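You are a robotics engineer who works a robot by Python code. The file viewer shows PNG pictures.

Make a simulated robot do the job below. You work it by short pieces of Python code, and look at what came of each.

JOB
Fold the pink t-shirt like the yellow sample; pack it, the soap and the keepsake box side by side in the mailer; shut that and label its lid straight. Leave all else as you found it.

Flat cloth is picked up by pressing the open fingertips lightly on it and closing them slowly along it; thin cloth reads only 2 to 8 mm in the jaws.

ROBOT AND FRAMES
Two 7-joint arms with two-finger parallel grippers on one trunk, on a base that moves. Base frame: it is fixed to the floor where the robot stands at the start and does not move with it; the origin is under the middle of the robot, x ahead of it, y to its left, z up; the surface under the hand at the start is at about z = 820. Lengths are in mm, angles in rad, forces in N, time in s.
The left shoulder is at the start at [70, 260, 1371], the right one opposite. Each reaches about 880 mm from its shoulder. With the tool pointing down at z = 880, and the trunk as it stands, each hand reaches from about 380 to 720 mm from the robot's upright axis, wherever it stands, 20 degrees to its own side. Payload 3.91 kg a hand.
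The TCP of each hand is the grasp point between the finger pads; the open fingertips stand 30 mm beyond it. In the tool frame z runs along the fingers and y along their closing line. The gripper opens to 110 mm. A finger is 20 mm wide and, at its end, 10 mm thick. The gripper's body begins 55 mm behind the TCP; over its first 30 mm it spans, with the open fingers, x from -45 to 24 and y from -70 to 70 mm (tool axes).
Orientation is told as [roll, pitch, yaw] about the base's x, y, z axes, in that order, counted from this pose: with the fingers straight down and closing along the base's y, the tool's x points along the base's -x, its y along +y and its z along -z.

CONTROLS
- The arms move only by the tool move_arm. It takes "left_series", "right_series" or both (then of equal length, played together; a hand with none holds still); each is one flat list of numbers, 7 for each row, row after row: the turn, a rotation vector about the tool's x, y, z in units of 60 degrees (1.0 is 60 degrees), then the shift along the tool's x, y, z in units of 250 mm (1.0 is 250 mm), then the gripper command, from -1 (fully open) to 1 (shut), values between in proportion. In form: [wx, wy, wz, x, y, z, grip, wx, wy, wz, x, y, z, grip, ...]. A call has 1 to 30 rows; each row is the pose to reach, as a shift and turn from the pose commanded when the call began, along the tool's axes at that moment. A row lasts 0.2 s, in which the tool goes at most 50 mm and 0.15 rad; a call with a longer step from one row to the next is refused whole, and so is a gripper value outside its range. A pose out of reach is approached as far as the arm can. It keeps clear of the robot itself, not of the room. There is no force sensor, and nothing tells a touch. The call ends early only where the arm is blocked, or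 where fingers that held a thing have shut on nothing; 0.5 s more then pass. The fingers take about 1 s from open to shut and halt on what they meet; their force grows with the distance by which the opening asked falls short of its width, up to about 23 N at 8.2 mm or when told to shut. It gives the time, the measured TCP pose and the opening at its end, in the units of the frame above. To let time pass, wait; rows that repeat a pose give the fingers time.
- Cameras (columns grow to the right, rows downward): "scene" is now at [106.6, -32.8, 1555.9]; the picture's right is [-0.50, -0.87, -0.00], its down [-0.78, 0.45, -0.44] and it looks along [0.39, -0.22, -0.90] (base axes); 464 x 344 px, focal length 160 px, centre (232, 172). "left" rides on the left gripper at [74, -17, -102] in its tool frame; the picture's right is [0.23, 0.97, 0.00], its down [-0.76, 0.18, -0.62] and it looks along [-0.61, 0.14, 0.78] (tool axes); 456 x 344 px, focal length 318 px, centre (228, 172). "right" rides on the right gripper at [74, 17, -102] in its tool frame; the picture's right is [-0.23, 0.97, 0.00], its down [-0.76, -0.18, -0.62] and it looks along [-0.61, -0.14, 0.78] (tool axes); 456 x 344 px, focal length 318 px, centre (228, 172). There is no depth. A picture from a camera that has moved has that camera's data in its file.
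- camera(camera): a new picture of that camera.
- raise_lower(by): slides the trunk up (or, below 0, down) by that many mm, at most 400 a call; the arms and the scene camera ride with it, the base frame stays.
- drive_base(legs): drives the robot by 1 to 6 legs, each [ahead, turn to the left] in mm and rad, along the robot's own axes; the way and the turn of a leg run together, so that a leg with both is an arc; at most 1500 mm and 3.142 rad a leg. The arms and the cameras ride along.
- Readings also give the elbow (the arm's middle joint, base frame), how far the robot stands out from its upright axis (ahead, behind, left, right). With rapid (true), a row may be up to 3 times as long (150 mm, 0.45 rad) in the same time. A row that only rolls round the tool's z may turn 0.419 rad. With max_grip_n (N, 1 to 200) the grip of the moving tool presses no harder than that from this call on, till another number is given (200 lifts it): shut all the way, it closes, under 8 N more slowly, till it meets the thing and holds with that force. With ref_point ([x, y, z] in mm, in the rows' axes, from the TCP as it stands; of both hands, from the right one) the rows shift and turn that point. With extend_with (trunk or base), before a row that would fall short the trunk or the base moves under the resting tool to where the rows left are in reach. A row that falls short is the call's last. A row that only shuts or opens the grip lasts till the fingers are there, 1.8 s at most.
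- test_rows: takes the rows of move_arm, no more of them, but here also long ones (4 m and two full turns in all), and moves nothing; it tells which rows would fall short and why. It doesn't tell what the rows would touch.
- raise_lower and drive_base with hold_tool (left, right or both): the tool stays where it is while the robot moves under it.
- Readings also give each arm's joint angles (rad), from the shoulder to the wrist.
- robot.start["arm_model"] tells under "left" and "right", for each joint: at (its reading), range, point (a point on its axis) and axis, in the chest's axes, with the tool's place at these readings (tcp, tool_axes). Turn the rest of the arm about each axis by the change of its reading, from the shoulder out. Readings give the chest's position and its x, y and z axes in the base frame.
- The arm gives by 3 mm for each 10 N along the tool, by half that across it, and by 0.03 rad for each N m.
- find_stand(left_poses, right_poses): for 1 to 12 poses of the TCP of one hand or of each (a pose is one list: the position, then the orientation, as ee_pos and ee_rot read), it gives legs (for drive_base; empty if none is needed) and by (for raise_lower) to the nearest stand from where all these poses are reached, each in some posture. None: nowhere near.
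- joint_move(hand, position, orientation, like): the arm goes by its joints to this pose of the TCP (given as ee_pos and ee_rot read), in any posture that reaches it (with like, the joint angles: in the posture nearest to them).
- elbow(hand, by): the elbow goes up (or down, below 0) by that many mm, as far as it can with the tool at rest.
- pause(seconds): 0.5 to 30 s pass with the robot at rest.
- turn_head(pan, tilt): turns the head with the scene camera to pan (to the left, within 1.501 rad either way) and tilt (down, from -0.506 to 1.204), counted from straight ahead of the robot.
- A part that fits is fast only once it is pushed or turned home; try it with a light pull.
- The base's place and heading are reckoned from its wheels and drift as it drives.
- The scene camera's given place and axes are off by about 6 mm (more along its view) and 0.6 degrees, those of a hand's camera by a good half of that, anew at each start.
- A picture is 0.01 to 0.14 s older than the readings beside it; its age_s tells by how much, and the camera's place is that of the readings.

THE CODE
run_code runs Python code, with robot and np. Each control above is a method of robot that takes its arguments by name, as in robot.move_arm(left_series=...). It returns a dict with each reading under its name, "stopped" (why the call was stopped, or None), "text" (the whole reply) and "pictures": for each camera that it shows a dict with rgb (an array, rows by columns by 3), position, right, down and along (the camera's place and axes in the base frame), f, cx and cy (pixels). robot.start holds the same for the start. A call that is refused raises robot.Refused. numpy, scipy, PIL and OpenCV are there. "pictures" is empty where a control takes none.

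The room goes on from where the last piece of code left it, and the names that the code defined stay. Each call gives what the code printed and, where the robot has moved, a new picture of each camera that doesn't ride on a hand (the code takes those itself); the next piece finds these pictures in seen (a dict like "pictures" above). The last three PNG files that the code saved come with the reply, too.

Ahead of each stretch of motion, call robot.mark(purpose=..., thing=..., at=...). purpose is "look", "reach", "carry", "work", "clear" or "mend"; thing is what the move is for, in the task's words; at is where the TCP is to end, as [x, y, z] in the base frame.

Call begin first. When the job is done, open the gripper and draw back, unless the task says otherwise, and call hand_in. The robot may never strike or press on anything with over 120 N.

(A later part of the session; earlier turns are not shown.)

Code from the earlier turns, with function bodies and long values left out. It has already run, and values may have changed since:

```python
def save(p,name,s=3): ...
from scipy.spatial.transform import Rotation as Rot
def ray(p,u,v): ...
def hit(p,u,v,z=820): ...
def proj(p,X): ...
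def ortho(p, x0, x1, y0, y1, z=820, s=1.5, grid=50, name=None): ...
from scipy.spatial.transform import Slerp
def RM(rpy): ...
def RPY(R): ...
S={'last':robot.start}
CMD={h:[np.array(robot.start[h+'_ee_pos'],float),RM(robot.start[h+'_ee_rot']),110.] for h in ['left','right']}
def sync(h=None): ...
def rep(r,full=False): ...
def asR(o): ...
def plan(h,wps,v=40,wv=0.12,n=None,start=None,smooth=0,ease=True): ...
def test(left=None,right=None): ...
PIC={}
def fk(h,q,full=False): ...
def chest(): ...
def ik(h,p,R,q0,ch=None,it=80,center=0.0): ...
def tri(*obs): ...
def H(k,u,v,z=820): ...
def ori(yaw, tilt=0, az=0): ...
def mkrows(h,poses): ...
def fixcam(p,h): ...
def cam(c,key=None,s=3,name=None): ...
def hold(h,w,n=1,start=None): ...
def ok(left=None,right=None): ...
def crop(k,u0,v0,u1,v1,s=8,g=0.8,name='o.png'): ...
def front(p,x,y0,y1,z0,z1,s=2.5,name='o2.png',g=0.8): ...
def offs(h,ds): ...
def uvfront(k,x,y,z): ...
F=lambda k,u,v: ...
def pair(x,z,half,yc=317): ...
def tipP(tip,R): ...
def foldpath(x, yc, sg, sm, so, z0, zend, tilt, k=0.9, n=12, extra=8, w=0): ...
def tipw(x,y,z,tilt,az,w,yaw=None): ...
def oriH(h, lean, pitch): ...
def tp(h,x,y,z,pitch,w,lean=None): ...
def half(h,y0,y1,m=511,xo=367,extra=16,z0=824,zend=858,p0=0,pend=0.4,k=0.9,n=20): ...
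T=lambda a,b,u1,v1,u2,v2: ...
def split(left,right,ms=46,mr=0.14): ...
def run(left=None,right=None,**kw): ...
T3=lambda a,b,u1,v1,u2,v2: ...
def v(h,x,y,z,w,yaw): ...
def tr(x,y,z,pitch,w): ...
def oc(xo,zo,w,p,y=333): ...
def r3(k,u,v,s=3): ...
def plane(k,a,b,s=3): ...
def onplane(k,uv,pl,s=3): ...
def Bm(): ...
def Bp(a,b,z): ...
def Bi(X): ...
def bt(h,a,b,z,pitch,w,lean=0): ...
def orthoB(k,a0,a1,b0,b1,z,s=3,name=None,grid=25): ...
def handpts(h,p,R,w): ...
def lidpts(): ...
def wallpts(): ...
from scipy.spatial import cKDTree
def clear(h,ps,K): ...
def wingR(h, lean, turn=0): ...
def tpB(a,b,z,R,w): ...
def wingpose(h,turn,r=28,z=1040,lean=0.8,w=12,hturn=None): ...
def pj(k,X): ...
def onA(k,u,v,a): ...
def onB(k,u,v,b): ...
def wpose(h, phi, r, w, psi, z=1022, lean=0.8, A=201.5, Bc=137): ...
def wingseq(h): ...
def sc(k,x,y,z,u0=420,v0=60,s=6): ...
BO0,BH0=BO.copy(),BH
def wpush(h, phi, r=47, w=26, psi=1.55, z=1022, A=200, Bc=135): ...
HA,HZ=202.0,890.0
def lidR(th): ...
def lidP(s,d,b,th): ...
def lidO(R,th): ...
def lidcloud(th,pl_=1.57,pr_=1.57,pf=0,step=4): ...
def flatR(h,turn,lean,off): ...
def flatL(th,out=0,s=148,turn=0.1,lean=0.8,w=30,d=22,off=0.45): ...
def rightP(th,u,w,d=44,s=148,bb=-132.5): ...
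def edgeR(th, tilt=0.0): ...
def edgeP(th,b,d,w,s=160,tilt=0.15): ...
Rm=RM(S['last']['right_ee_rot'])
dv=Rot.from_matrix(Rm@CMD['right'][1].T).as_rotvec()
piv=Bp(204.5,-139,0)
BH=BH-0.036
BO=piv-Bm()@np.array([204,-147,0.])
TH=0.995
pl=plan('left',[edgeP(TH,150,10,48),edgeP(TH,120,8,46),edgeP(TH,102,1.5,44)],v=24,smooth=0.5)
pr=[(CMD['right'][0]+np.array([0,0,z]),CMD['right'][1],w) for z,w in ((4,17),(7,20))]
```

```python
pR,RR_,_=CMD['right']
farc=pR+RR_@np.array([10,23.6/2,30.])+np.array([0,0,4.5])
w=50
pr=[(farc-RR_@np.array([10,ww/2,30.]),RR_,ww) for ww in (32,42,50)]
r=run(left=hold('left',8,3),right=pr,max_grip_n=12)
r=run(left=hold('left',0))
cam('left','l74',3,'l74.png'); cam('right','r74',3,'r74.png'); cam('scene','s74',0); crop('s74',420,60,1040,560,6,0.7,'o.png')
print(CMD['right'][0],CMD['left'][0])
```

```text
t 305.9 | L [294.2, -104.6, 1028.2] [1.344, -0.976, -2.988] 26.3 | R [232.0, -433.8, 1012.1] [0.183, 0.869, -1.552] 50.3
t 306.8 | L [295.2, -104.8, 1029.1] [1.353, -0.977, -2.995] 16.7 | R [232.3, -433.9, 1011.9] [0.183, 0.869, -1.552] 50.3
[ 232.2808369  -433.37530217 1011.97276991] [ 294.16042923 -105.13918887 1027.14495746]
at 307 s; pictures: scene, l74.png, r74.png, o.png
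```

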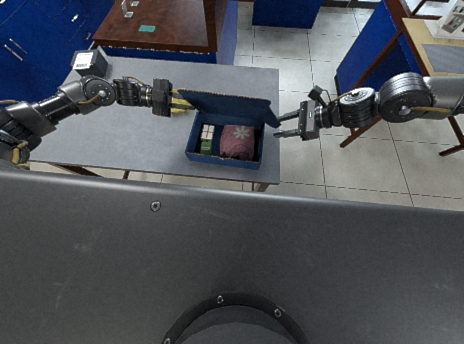

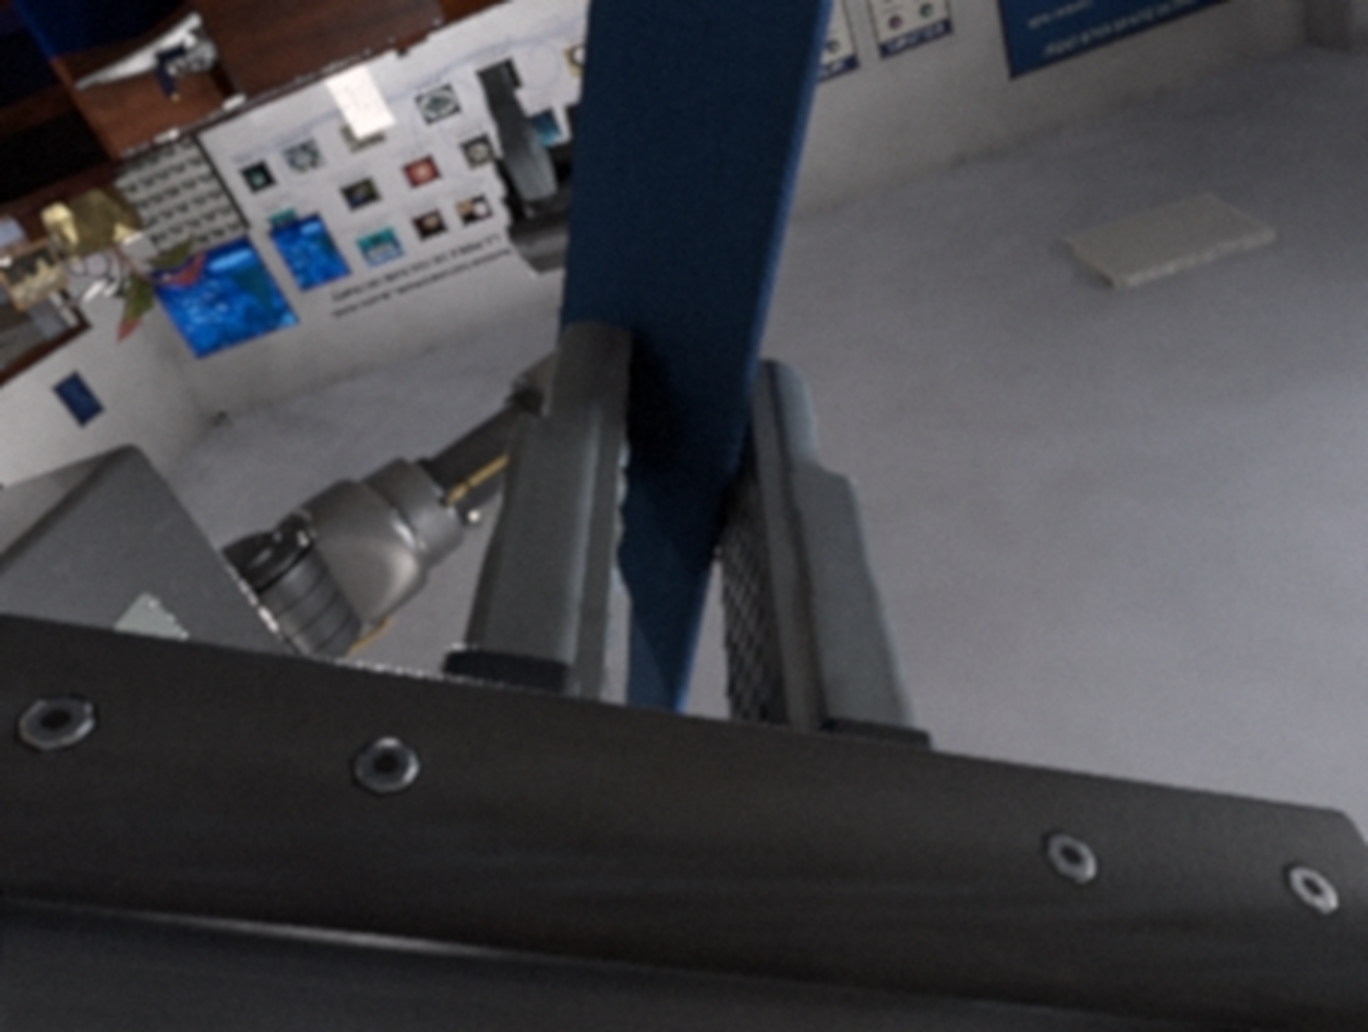

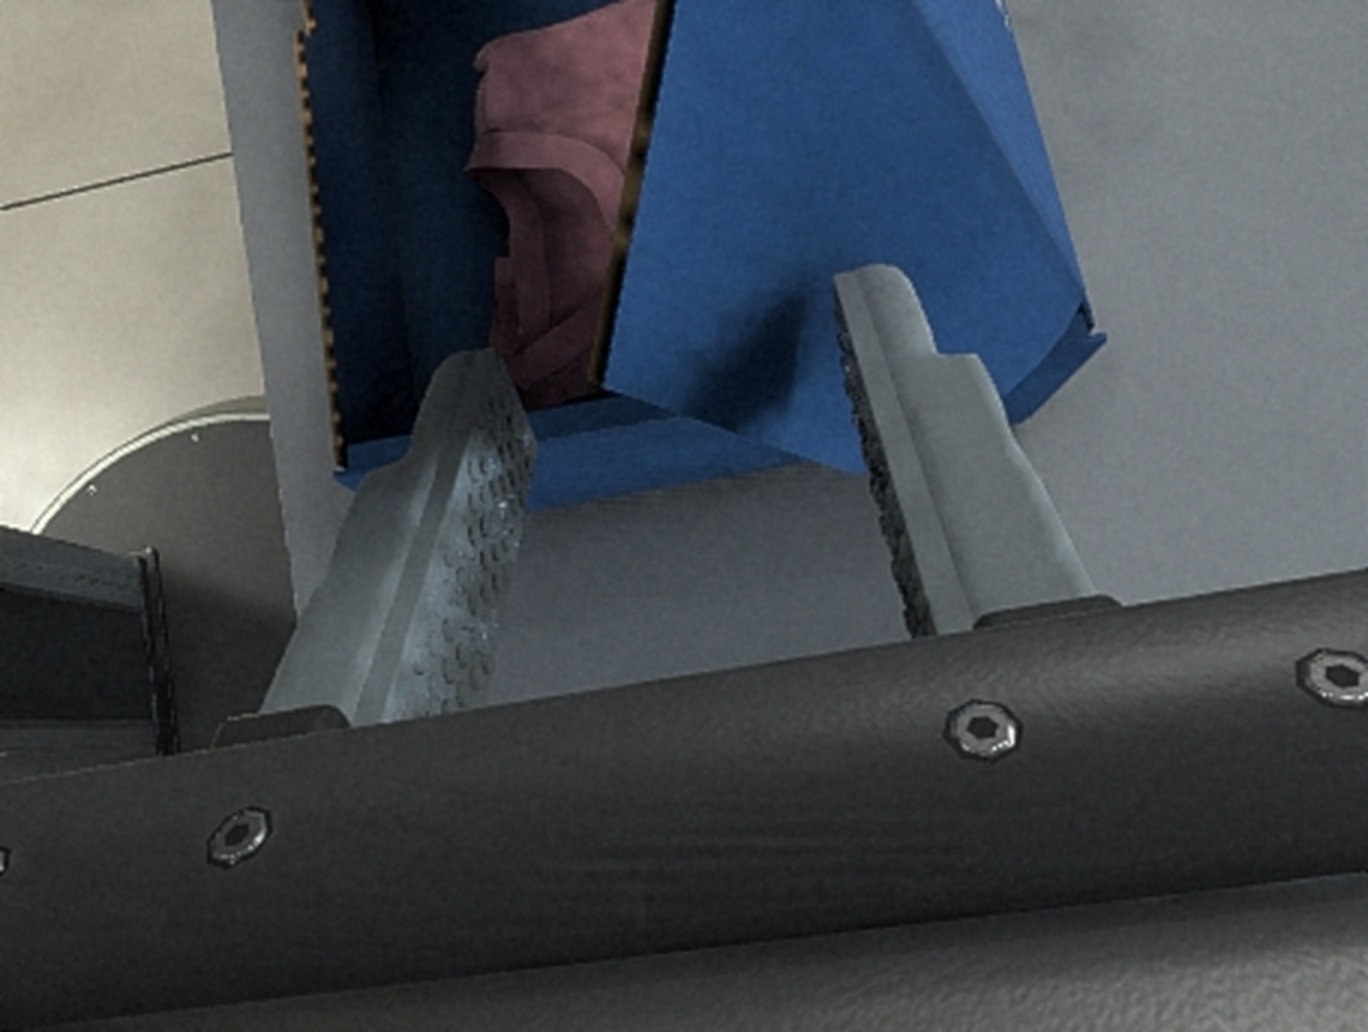

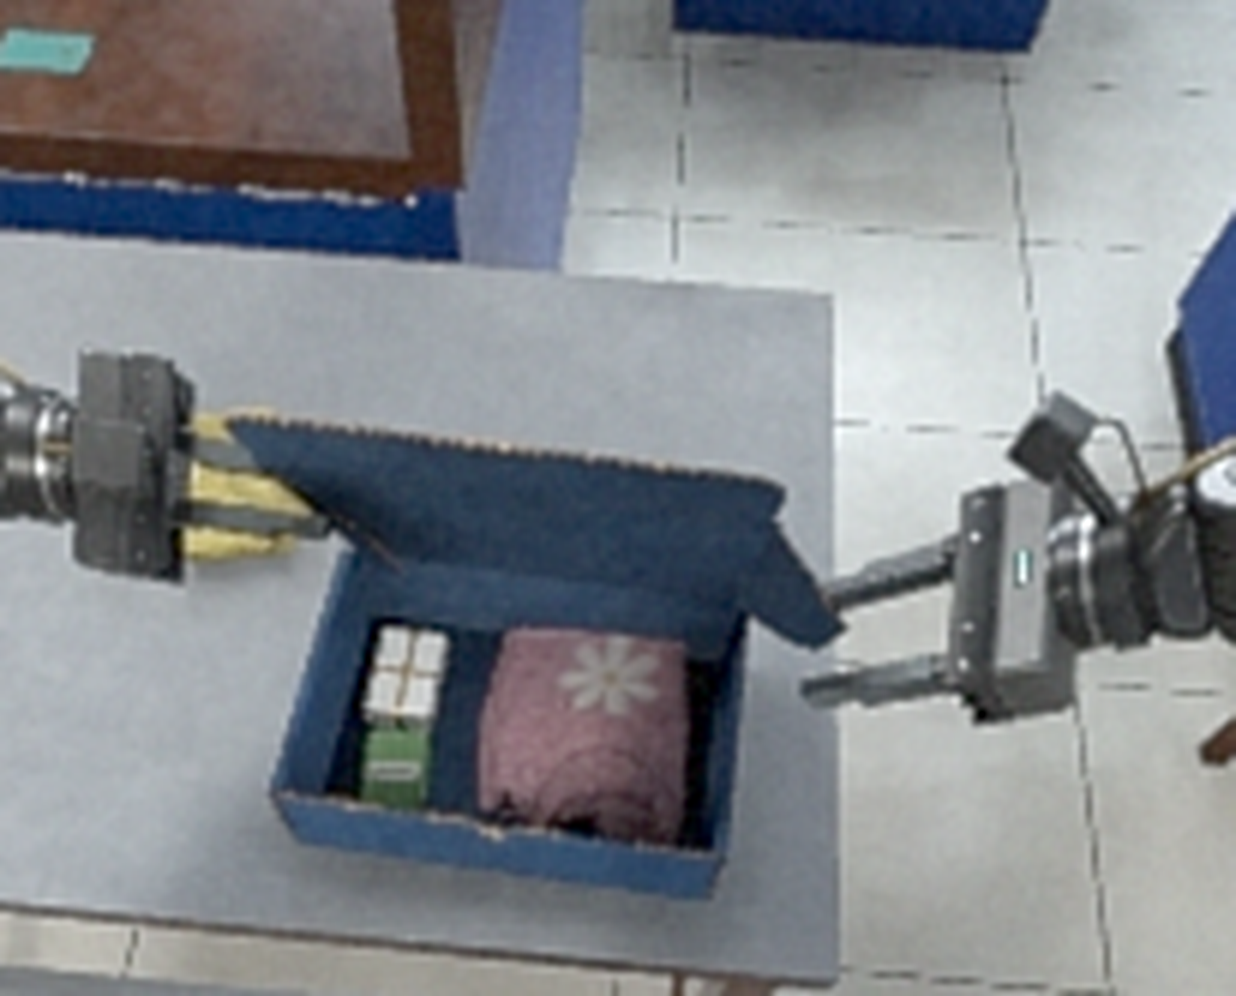

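```python
def toLid(X,th): 
    q=lidR(th).T@(Bm().T@(np.array(X,float)-Bp(HA,0,HZ))); return np.array([q[2],-q[0],q[1]]).round(1)  # s,d,b
print([tuple(map(float,Bi(sc('s74',*p)))) for p in [(273,792,890),(724,854,890),(297,838,821),(709,898,821)]])
print('R: top back',Bi(H('r74',1105,340,890)),'front corner',Bi(H('r74',335,475,890)),'rim',Bi(H('r74',298,35,890)))
X,e=tri(('r74',600,385),('s74',420+846/2,60+628/2)); print('right wing tip',Bi(X),e,toLid(X,1.045))
p,R,w=CMD['right']; print('far fingertip',toLid(p+R@np.array([10,25,30.]),1.045),'near',toLid(p+R@np.array([10,-25,30.]),1.045))
for b in (137,): 
    q=onB('l74',828,0,b); print(q,np.arctan2(q[2]-HZ,HA-q[0])); q=onB('l74',682,712,b); print(q,np.arctan2(q[2]-HZ,HA-q[0]))
q=onB('r74',905,0,-137); print(q,np.arctan2(q[2]-HZ,HA-q[0]))
```

```text
[(0.8, 147.9, 890.0), (7.8, -153.0, 890.0), (-0.1, 149.0, 821.0), (5.3, -154.0, 821.0)]
R: top back [ 201.4 -151.5  890. ] front corner [  -5.5 -154.5  890. ] rim [ -7. -17. 890.]
right wing tip [  83.4 -190.5 1027.5] [3.6, 3.6] [ 178.4   33.5 -190.5]
far fingertip [ 142.1   18.9 -172.3] near [ 162.    64.7 -172. ]
[147.3 137.  976.7] 1.0079575579957274
[ 101.5  137.  1059. ] 1.0343017954662266
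[ 131.2 -137.  1010.8] 1.0406655374462934
at 307 s; pictures: none, as the robot has not moved
```

```python
loc_p=Bm().T@(CMD['left'][0]-BO); loc_R=Bm().T@CMD['left'][1]
pv=Bp(115,120,0); BOa=BO.copy(); BHa=BH
# corrected present frame
BH=BH+0.010; BO=pv-Bm()@np.array([115,122.5,0.]); BOa,BHa=BO.copy(),BH
TH0=0.995
Lp=lidR(TH0).T@(Bm().T@(CMD['left'][0]-Bp(HA,0,HZ))); LR=lidR(TH0).T@Bm().T@CMD['left'][1]
def leftAt(th): return (Bp(HA,0,HZ)+Bm()@lidR(th)@Lp,Bm()@lidR(th)@LR,0)
DT=0.035
p,R,w=CMD['right']; c0=toLid(p+R@np.array([10,25,30.]),TH0+DT); print(c0)
Rloc0=lidR(TH0+DT).T@Bm().T@R
Rloc1=Bm().T@flatR('right',-0.08,0.8,0.45)
def rightAt(th,s,d,b,u,w):
    R=Bm()@lidR(th)@Slerp([0,1],Rot.from_matrix([Rloc0,Rloc1]))(u).as_matrix()
    return (lidP(s,d,b,th)-R@np.array([10,w/2,30.]),R,w)
BOb=BO0+np.array([4,12,0.]); BHb=BH0-0.015
ph0=np.arctan2(c0[1],-c0[2]-137); r0=np.hypot(c0[1],-c0[2]-137); print(ph0,r0)
L=[];Rr=[]
for th,ub,uw in [(1.04,0,0),(1.1,0.05,0.05),(1.14,0.2,0.2),(1.15,0.4,0.4),(1.15,0.6,0.6),(1.15,0.8,0.8),(1.14,0.95,0.95),(1.12,1,1)]:
    BO=BOa+(BOb-BOa)*ub; BH=BHa+(BHb-BHa)*ub
    ph=ph0+(1.77-ph0)*uw; rr=r0+(45-r0)*uw
    L.append(leftAt(th)); Rr.append(rightAt(th+DT,c0[0]+6*uw,rr*np.sin(ph),-137-rr*np.cos(ph),uw,50))
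print([tuple(map(float,Bi(q[0]))) for q in Rr])
if ok(left=L,right=Rr):
    robot.mark(purpose='work',thing='mailer lid right wing',at=list(map(float,Rr[-1][0])))
    r=run(left=L,right=Rr)
    cam('left','l75',3,'l75.png'); cam('right','r75',3,'r75.png'); cam('scene','s75',0); crop('s75',420,60,1040,560,6,0.7,'o.png')
    print(CMD['right'][0],CMD['left'][0])
```

```text
[ 143.8   19.2 -169.7]
0.530921821141303 37.92004746832471
[(80.9, -161.1, 1017.1), (87.3, -162.4, 1023.1), (88.6, -164.4, 1026.2), (85.5, -165.0, 1026.3), (82.6, -163.8, 1026.1), (81.6, -161.2, 1026.8), (81.0, -158.7, 1026.7), (78.8, -157.8, 1024.7)]
every row is in reach
t 308.8 | L [303.4, -140.0, 1037.9] [1.264, -1.101, -2.871] 6.5 | R [235.9, -431.1, 1025.4] [-0.052, 0.766, -1.595] 50.4
[ 235.93797639 -430.54382469 1024.734858  ] [ 302.83896908 -141.87211086 1037.3832624 ]
at 309 s; pictures: scene, l75.png, r75.png, o.png
```

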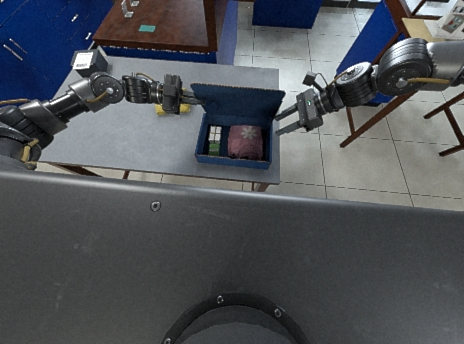

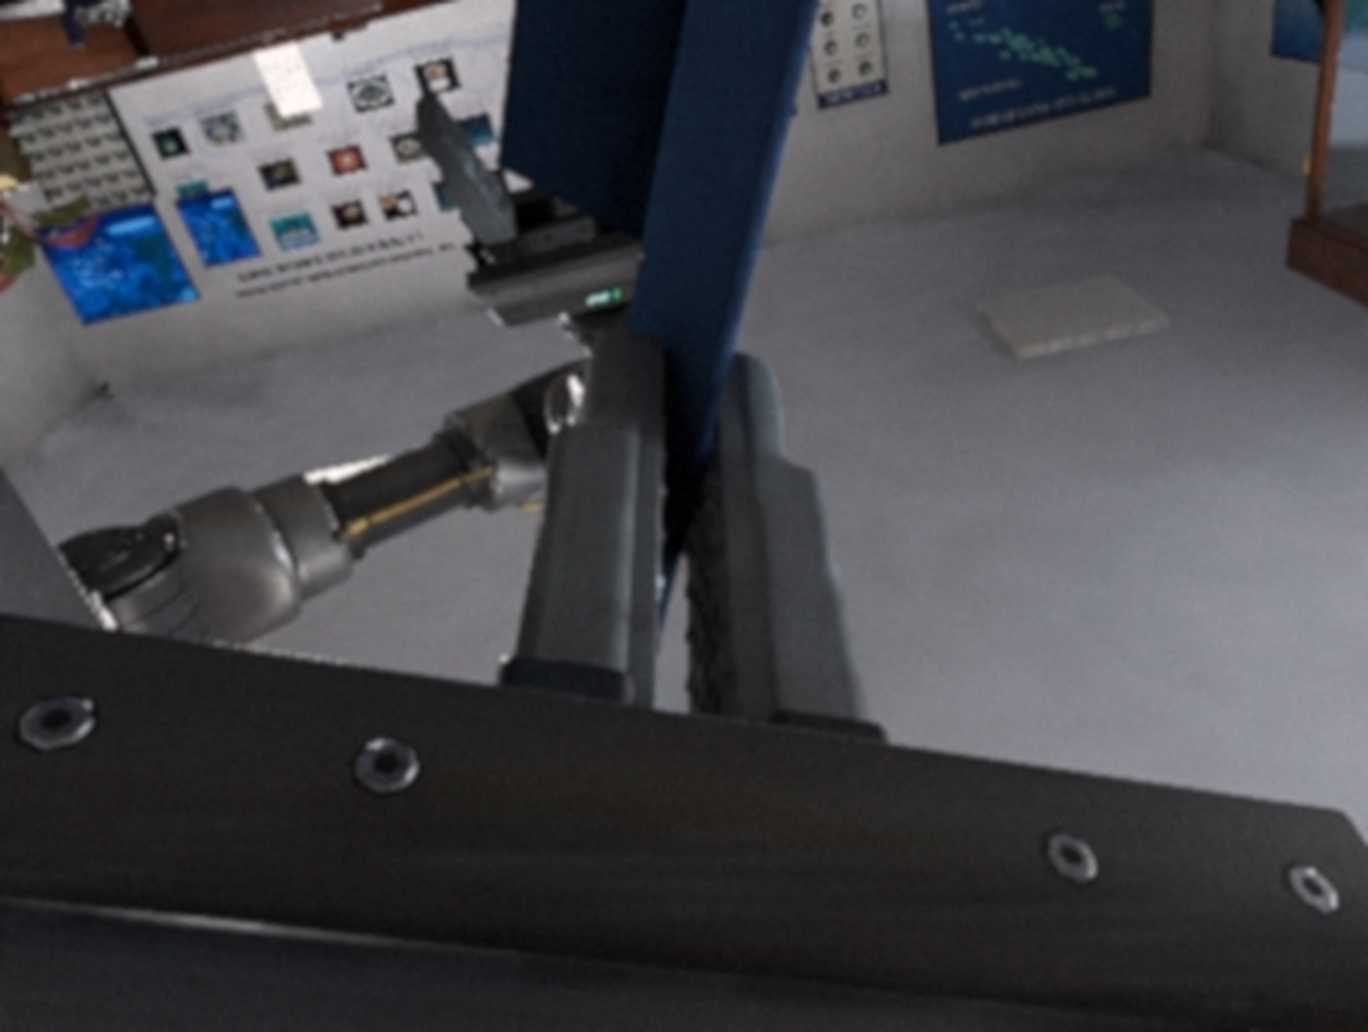

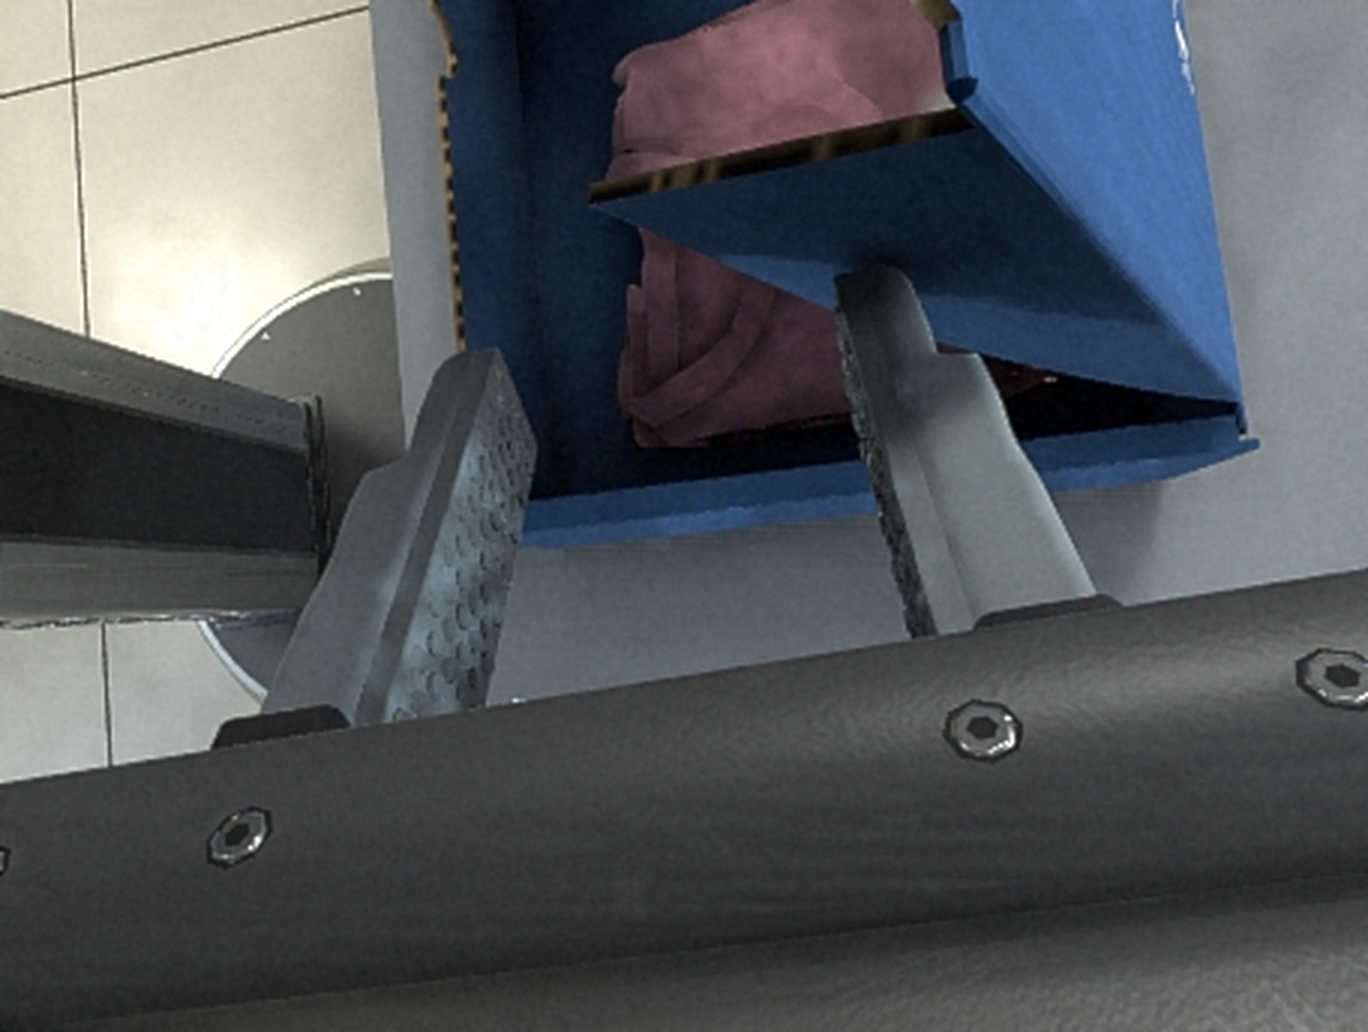

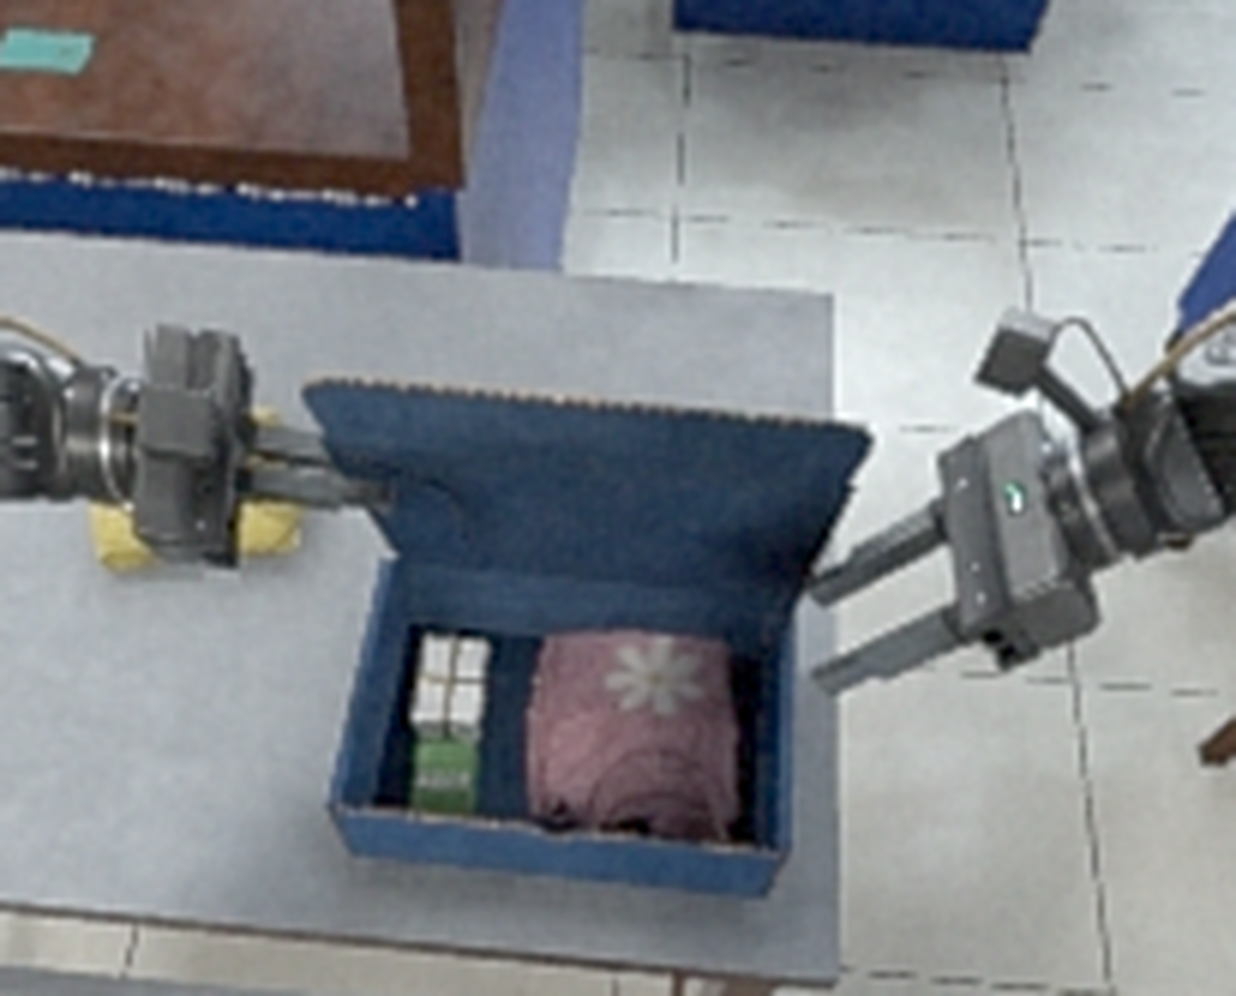

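```python
print([tuple(map(float,Bi(sc('s75',*p)))) for p in [(330,806,890),(787,852,890),(350,853,821),(768,895,821)]])
print('R: top back',Bi(H('r75',1257,443,890)),'hinge',Bi(H('r75',1240,405,892)),'rim',Bi(H('r75',462,345,890)),Bi(H('r75',442,78,890)),'wall',Bi(H('r75',525,548,890)))
for b in (-134,-137):
    q=onB('r75',960,90,b); print('corner',q,np.arctan2(q[2]-HZ,HA-q[0]),np.hypot(q[2]-HZ,HA-q[0]))
for b in (137,):
    q=onB('l75',813,0,b); print(q,np.arctan2(q[2]-HZ,HA-q[0])); q=onB('l75',712,440,b); print(q,np.arctan2(q[2]-HZ,HA-q[0]))
X,e=tri(('r75',592,197),('l75',500,165)); print('right wing tip',Bi(X),e,toLid(X,1.12))
p,R,w=CMD['right']; print('far fingertip',toLid(p+R@np.array([10,25,30.]),1.12),'near',toLid(p+R@np.array([10,-25,30.]),1.12))
```

```text
[(3.1, 153.6, 890.0), (4.2, -147.9, 890.0), (0.9, 153.6, 821.0), (2.7, -150.0, 821.0)]
R: top back [ 198.2 -148.4  890. ] hinge [ 194.9 -138.7  892. ] rim [ -7.1 -93.1 890. ] [ -7.1 -11.  890. ] wall [   7.1 -154.   890. ]
corner [ 113.9 -134.  1065.4] 1.1053259811478506 196.28237312606558
corner [ 113.1 -137.  1071.3] 1.1149005005062973 201.92300512819233
[156.7 137.  981.3] 1.1102202307326037
[ 136.3  137.  1028.1] 1.1267425831281237
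right wing tip [  70.5 -118.4 1024.4] [0.2, 0.2] [ 178.3   59.8 -118.4]
far fingertip [ 151.3   38.8 -128.1] near [ 174.6   82.9 -131.7]
at 309 s; pictures: none, as the robot has not moved
```

```python
p,R,w=CMD['right']; c1=toLid(p+R@np.array([10,25,30.]),1.12); Rl=lidR(1.12).T@Bm().T@R
def rightAt2(th,w,bb,d):
    R=Bm()@lidR(th)@Rl
    return (lidP(c1[0],d,bb,th)-R@np.array([10,w/2,30.]),R,w)
ths=[1.08,1.0,0.91,0.82,0.73,0.64,0.56,0.52]
L=[leftAt(t) for t in ths]; Rr=[rightAt2(t,w,bb,d) for t,w,bb,d in zip(ths,[47,42,37,32,28,26,26,26],[-128,-128,-128,-128,-128,-129,-130,-131],[39,40,40,40,40,40,39,39])]
KW=cKDTree(wallpts()); print(clear('right',Rr,KW),clear('left',[(a,b,6) for a,b,c in L],KW))
if ok(left=L,right=Rr):
    robot.mark(purpose='work',thing='mailer lid',at=list(map(float,L[-1][0])))
    r=run(left=L,right=Rr)
    cam('left','l76',3,'l76.png'); cam('right','r76',3,'r76.png'); cam('scene','s76',0); crop('s76',420,60,1040,560,6,0.7,'o.png')
    print(CMD['left'][0],CMD['right'][0])
```

```text
[101, 87, 73, 59, 45, 31, 18, 11] [106, 96, 84, 73, 62, 52, 45, 43]
every row is in reach
t 310.9 | L [232.7, -136.8, 971.7] [1.483, -0.511, -3.035] 6.4 | R [191.0, -430.2, 937.9] [0.693, 0.59, -1.114] 26.2
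[ 232.46704376 -137.85656133  970.48010492] [ 191.3342645  -430.0434662   937.90268504]
at 311 s; pictures: scene, l76.png, r76.png, o.png
```

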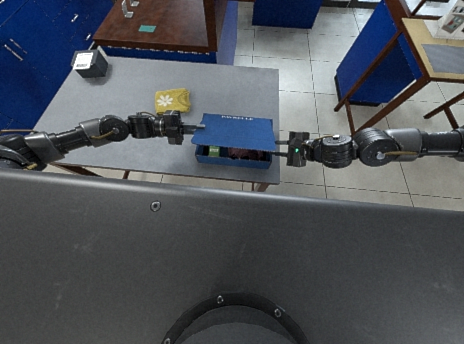

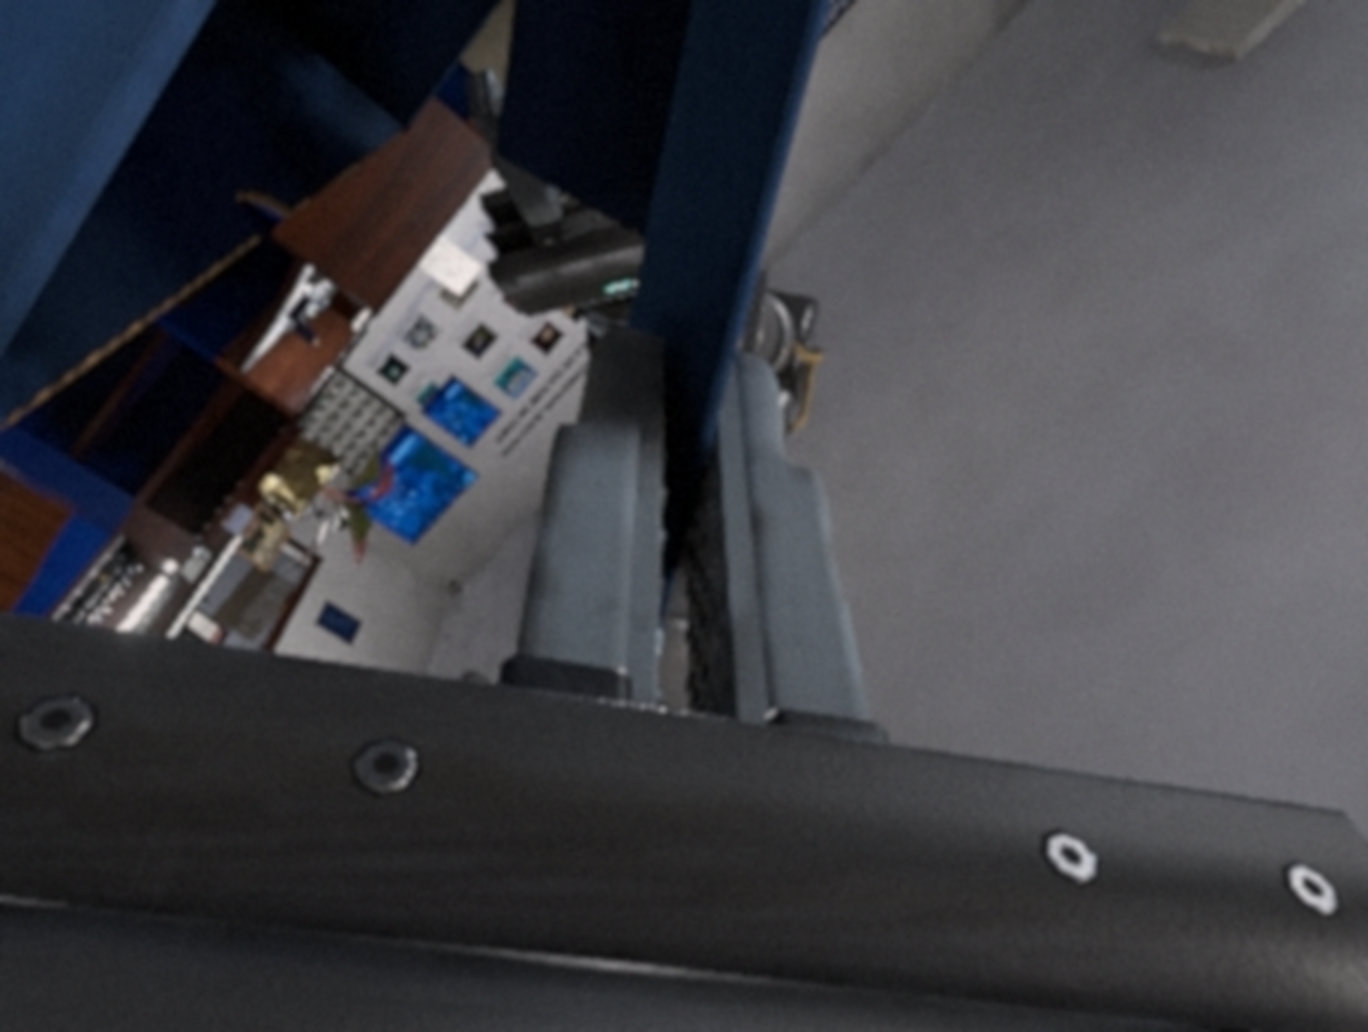

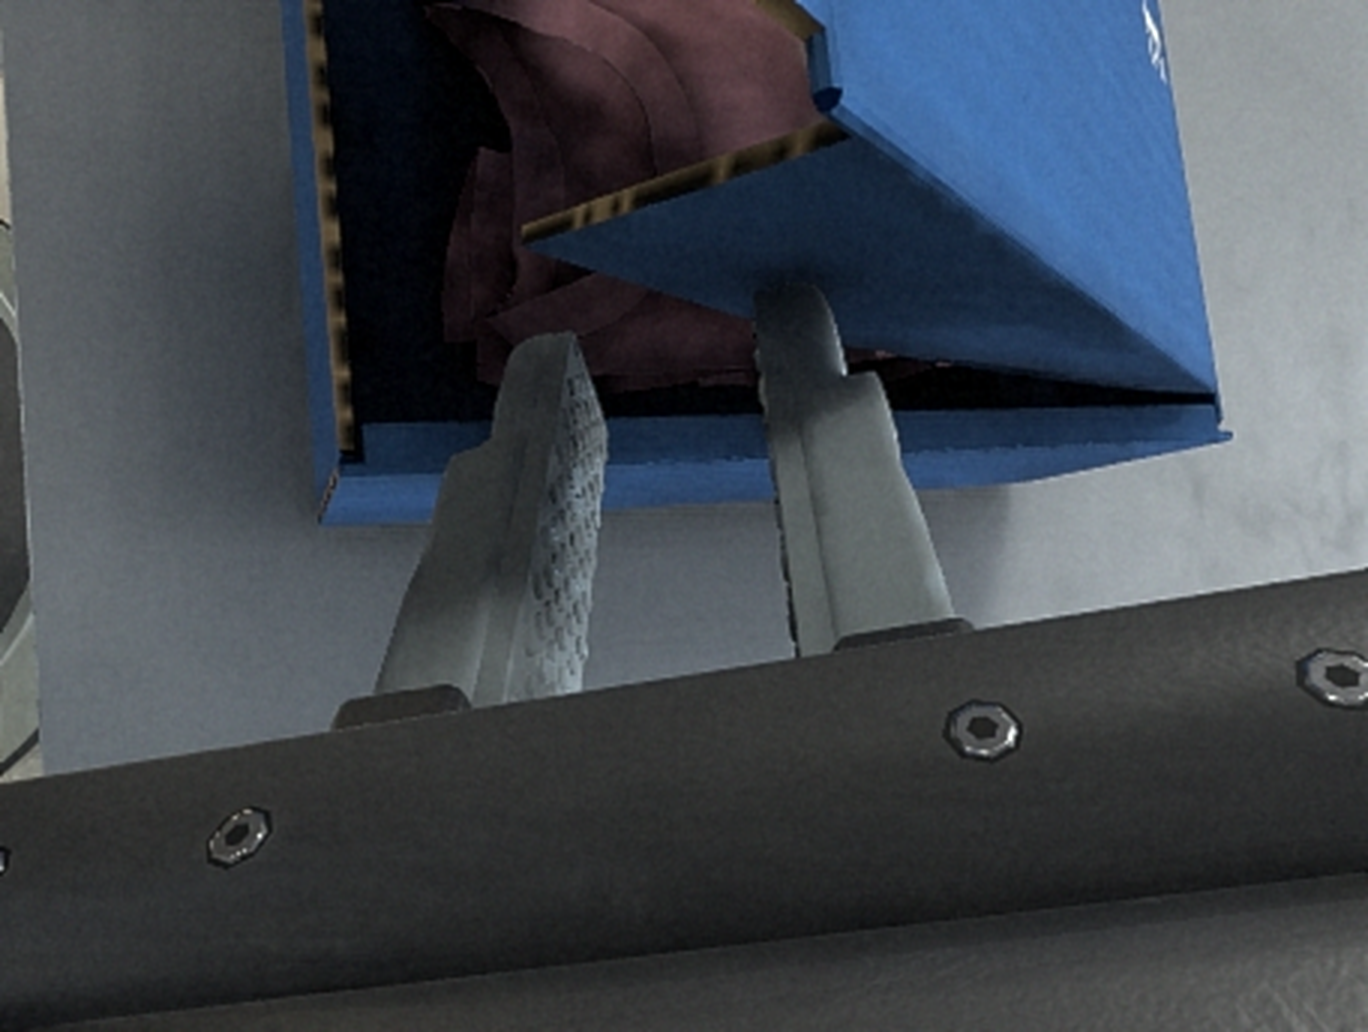

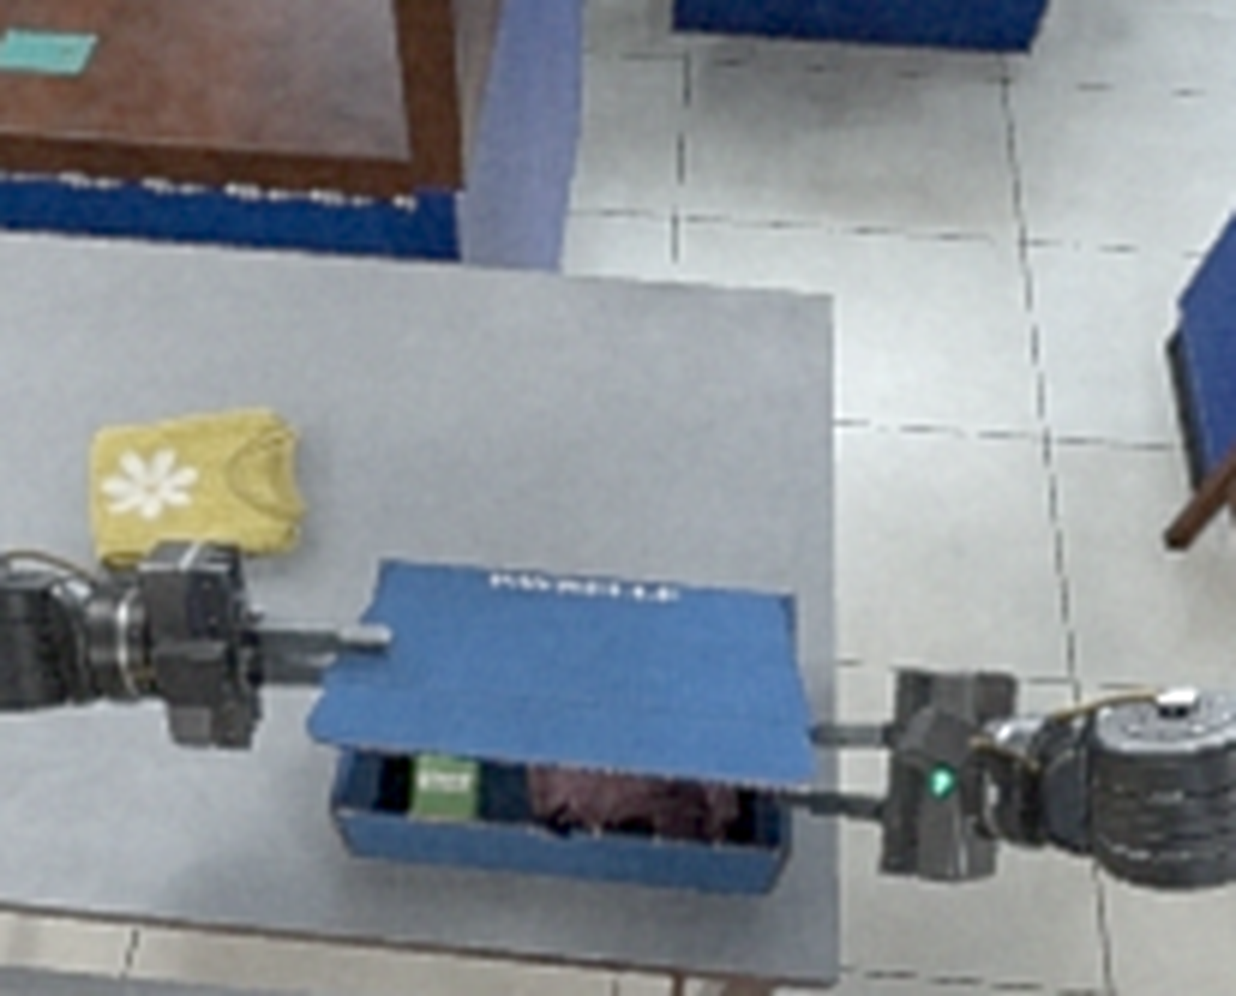

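```python
print('rim',Bi(H('r76',347,450,890)),Bi(H('r76',313,0,890)),'bottom corner',Bi(H('r76',320,523,821)),'top back',Bi(H('r76',1232,435,890)))
q=onB('r76',826,98,-137); print('lid corner',q)
print([tuple(map(float,Bi(sc('s76',*p)))) for p in [(331,806,890),(790,848,890),(350,853,821),(770,893,821)]])
Rf=ori(np.pi+BH+0.3,0.55,BH+0.3)
def flapP(th,phi,r,b,R=None,gap=0,Ls=202.):
    R=Rf if R is None else R
    u=Bm()@lidR(th)@np.array([-np.sin(phi),0,np.cos(phi)]); n=Bm()@lidR(th)@np.array([np.cos(phi),0,np.sin(phi)])
    cs=np.array([[x,y,30.] for x in (-10,10) for y in (-7,7)])@R.T
    k=np.argmin(cs@n); cpt=lidP(Ls,0,b,th)+r*u+(1.5+gap)*n
    p=cpt-cs[k]; 
    return p,n,u,cs
def flapPose(th,phi,r,b,R=None,gap=0):
    R=Rf if R is None else R
    p,n,u,cs=flapP(th,phi,r,b,R,gap)
    # keep the tip's centre at r along the flap and at b across
    c=p+30*R[:,2]; C=lidP(202,0,b,th); p=p-u*((c-C)@u-r)-Bm()[:,1]*((c-C)@Bm()[:,1])
    return (p,R,0)
THf=0.44
sw=[(THf,ph,r_) for ph,r_ in zip(np.linspace(0,2.14,10),np.linspace(47,42,10))]
lw=[(t,t+1.70,r_) for t,r_ in ((0.39,41),(0.34,39),(0.29,37),(0.25,35))]
F=[flapPose(t,ph,r_,65) for t,ph,r_ in sw+lw]
print([tuple(map(float,Bi(q[0]+30*q[1][:,2]))) for q in F])
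print(clear('right',F,KW))
pre=flapPose(THf,0,47,55,gap=22)
p,R,w=CMD['right']
pr=plan('right',[(p+Bm()@np.array([-6,-30,14.]),R,20),tpB(20,-150,1035,ori(np.pi+BH+0.9,0.65,BH+0.75),10),tpB(-10,-30,1040,Rf,0),pre],v=42,wv=0.14,smooth=0.8)
K=cKDTree(lidcloud(0.52,None,1.57)); print(len(pr),clear('right',pr,K))
print([int(cKDTree(handpts('left',*leftAt(t)[:2],6)).query(handpts('right',*q))[0].min()) for (t,_,_),q in zip(sw+lw,F)])
print(ok(right=pr[::2]+F,left=[leftAt(THf)]*(len(pr[::2])+10)+[leftAt(t) for t,_,_ in lw]))
```

```text
rim [  -2.9 -146.5  890. ] [ -3.6 -69.6 890. ] bottom corner [  -4.5 -150.3  821. ] top back [ 204.5 -148.   890. ]
lid corner [  27.8 -137.   989.1]
[(3.5, 152.8, 890.0), (7.7, -150.2, 890.0), (1.2, 153.5, 821.0), (4.7, -151.8, 821.0)]
[(-18.8, 65.0, 1005.6), (-24.5, 65.0, 993.9), (-26.9, 65.0, 980.9), (-25.7, 65.0, 968.5), (-21.3, 65.0, 956.8), (-16.3, 65.0, 949.3), (-10.8, 65.0, 943.5), (-4.2, 65.0, 938.7), (3.6, 65.0, 934.9), (12.5, 65.0, 932.8), (8.3, 65.0, 924.6), (4.4, 65.0, 917.1), (1.0, 65.0, 909.5), (-1.4, 65.0, 903.7)]
[112, 103, 91, 79, 67, 58, 50, 44, 39, 37, 29, 21, 14, 10]
15 [10, 21, 18, 15, 13, 12, 21, 20, 20, 18, 17, 15, 11, 5, 2]
[81, 81, 77, 72, 64, 59, 54, 48, 43, 37, 38, 39, 40, 40]
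right hand would fall short: row 3, 4, 5, 6, 7, 8, 9, 10, 11, 12, 13, 14, 15, 16, 21, 22 (row 3: joint 4 at its end (1 is at the shoulder); short by 7.0 mm and 0.052 rad; another posture of the arm reaches the last pose; with extend_with the robot looks for a place from which the rows are in reach)
False
at 311 s; pictures: scene
```

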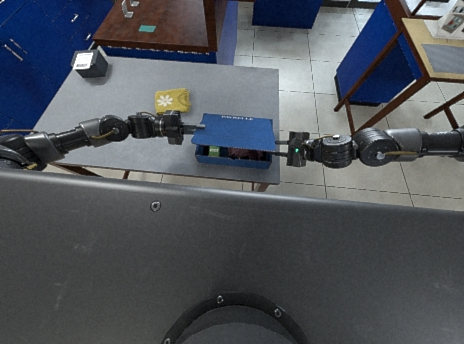

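```python
print(S['last']['right_joint angles'])
Rf=ori(np.pi+BH+0.15,0.33,BH+0.15)
F=[flapPose(t,ph,r_,62) for t,ph,r_ in sw+lw]
pre=flapPose(THf,0,47,55,gap=20)
p,R,w=CMD['right']
pr=plan('right',[(p+Bm()@np.array([6,-32,22.]),R@Rot.from_rotvec([0,0,-0.05]).as_matrix(),20),tpB(75,-170,1010,ori(np.pi+BH+1.2,0.5,BH+1.2),10),tpB(30,-40,1035,ori(np.pi+BH+0.5,0.3,BH+0.5),0),pre],v=42,wv=0.14,smooth=0.8)
print(len(pr),clear('right',pr,K),clear('right',F,KW))
print([int(cKDTree(handpts('left',*leftAt(t)[:2],6)).query(handpts('right',*q))[0].min()) for (t,_,_),q in zip(sw+lw,F)])
print([int(cKDTree(lidcloud(t,None,1.57,ph)).query(handpts('right',*q)[8:])[0].min()) for (t,ph,_),q in zip(sw+lw,F)])
print(ok(right=pr+F,left=[leftAt(THf)]*(len(pr)+10)+[leftAt(t) for t,_,_ in lw]))
```

```text
[1.337, 0.887, -2.086, 2.274, -0.077, -0.485, -2.669]
16 [9, 23, 26, 24, 23, 28, 37, 35, 29, 30, 30, 30, 27, 18, 6, 1] [114, 104, 92, 79, 70, 62, 54, 47, 42, 39, 31, 24, 17, 14]
[79, 78, 75, 69, 64, 59, 54, 49, 44, 39, 39, 40, 41, 41]
[16, 18, 20, 20, 19, 18, 15, 11, 7, 3, 3, 4, 3, 4]
every row is in reach
True
at 311 s; pictures: scene
```

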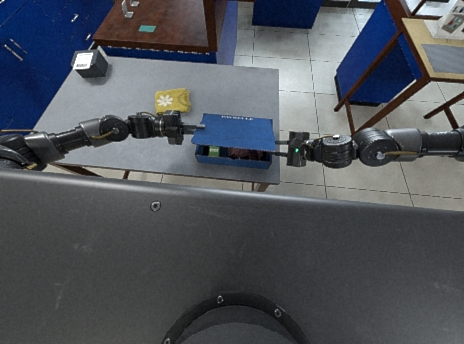

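```python
L=[leftAt(0.52)]*2+[leftAt(t) for t in (0.50,0.47,0.45,THf)]
robot.mark(purpose='reach',thing='mailer front flap',at=list(map(float,F[0][0])))
r=run(left=L,right=pr,max_grip_n=16)
cam('right','r77',0); cam('scene','s77',0); crop('s77',420,60,1040,560,6,0.7,'o.png'); save(PIC['r77'],'r77.png',3)
```

```text
t 314.9 | L [226.4, -136.5, 959.1] [1.492, -0.433, -3.042] 6.3 | R [148.4, -213.8, 1050.4] [0.002, 0.33, -3.051] 0.8
at 315 s; pictures: scene, o.png, r77.png
```

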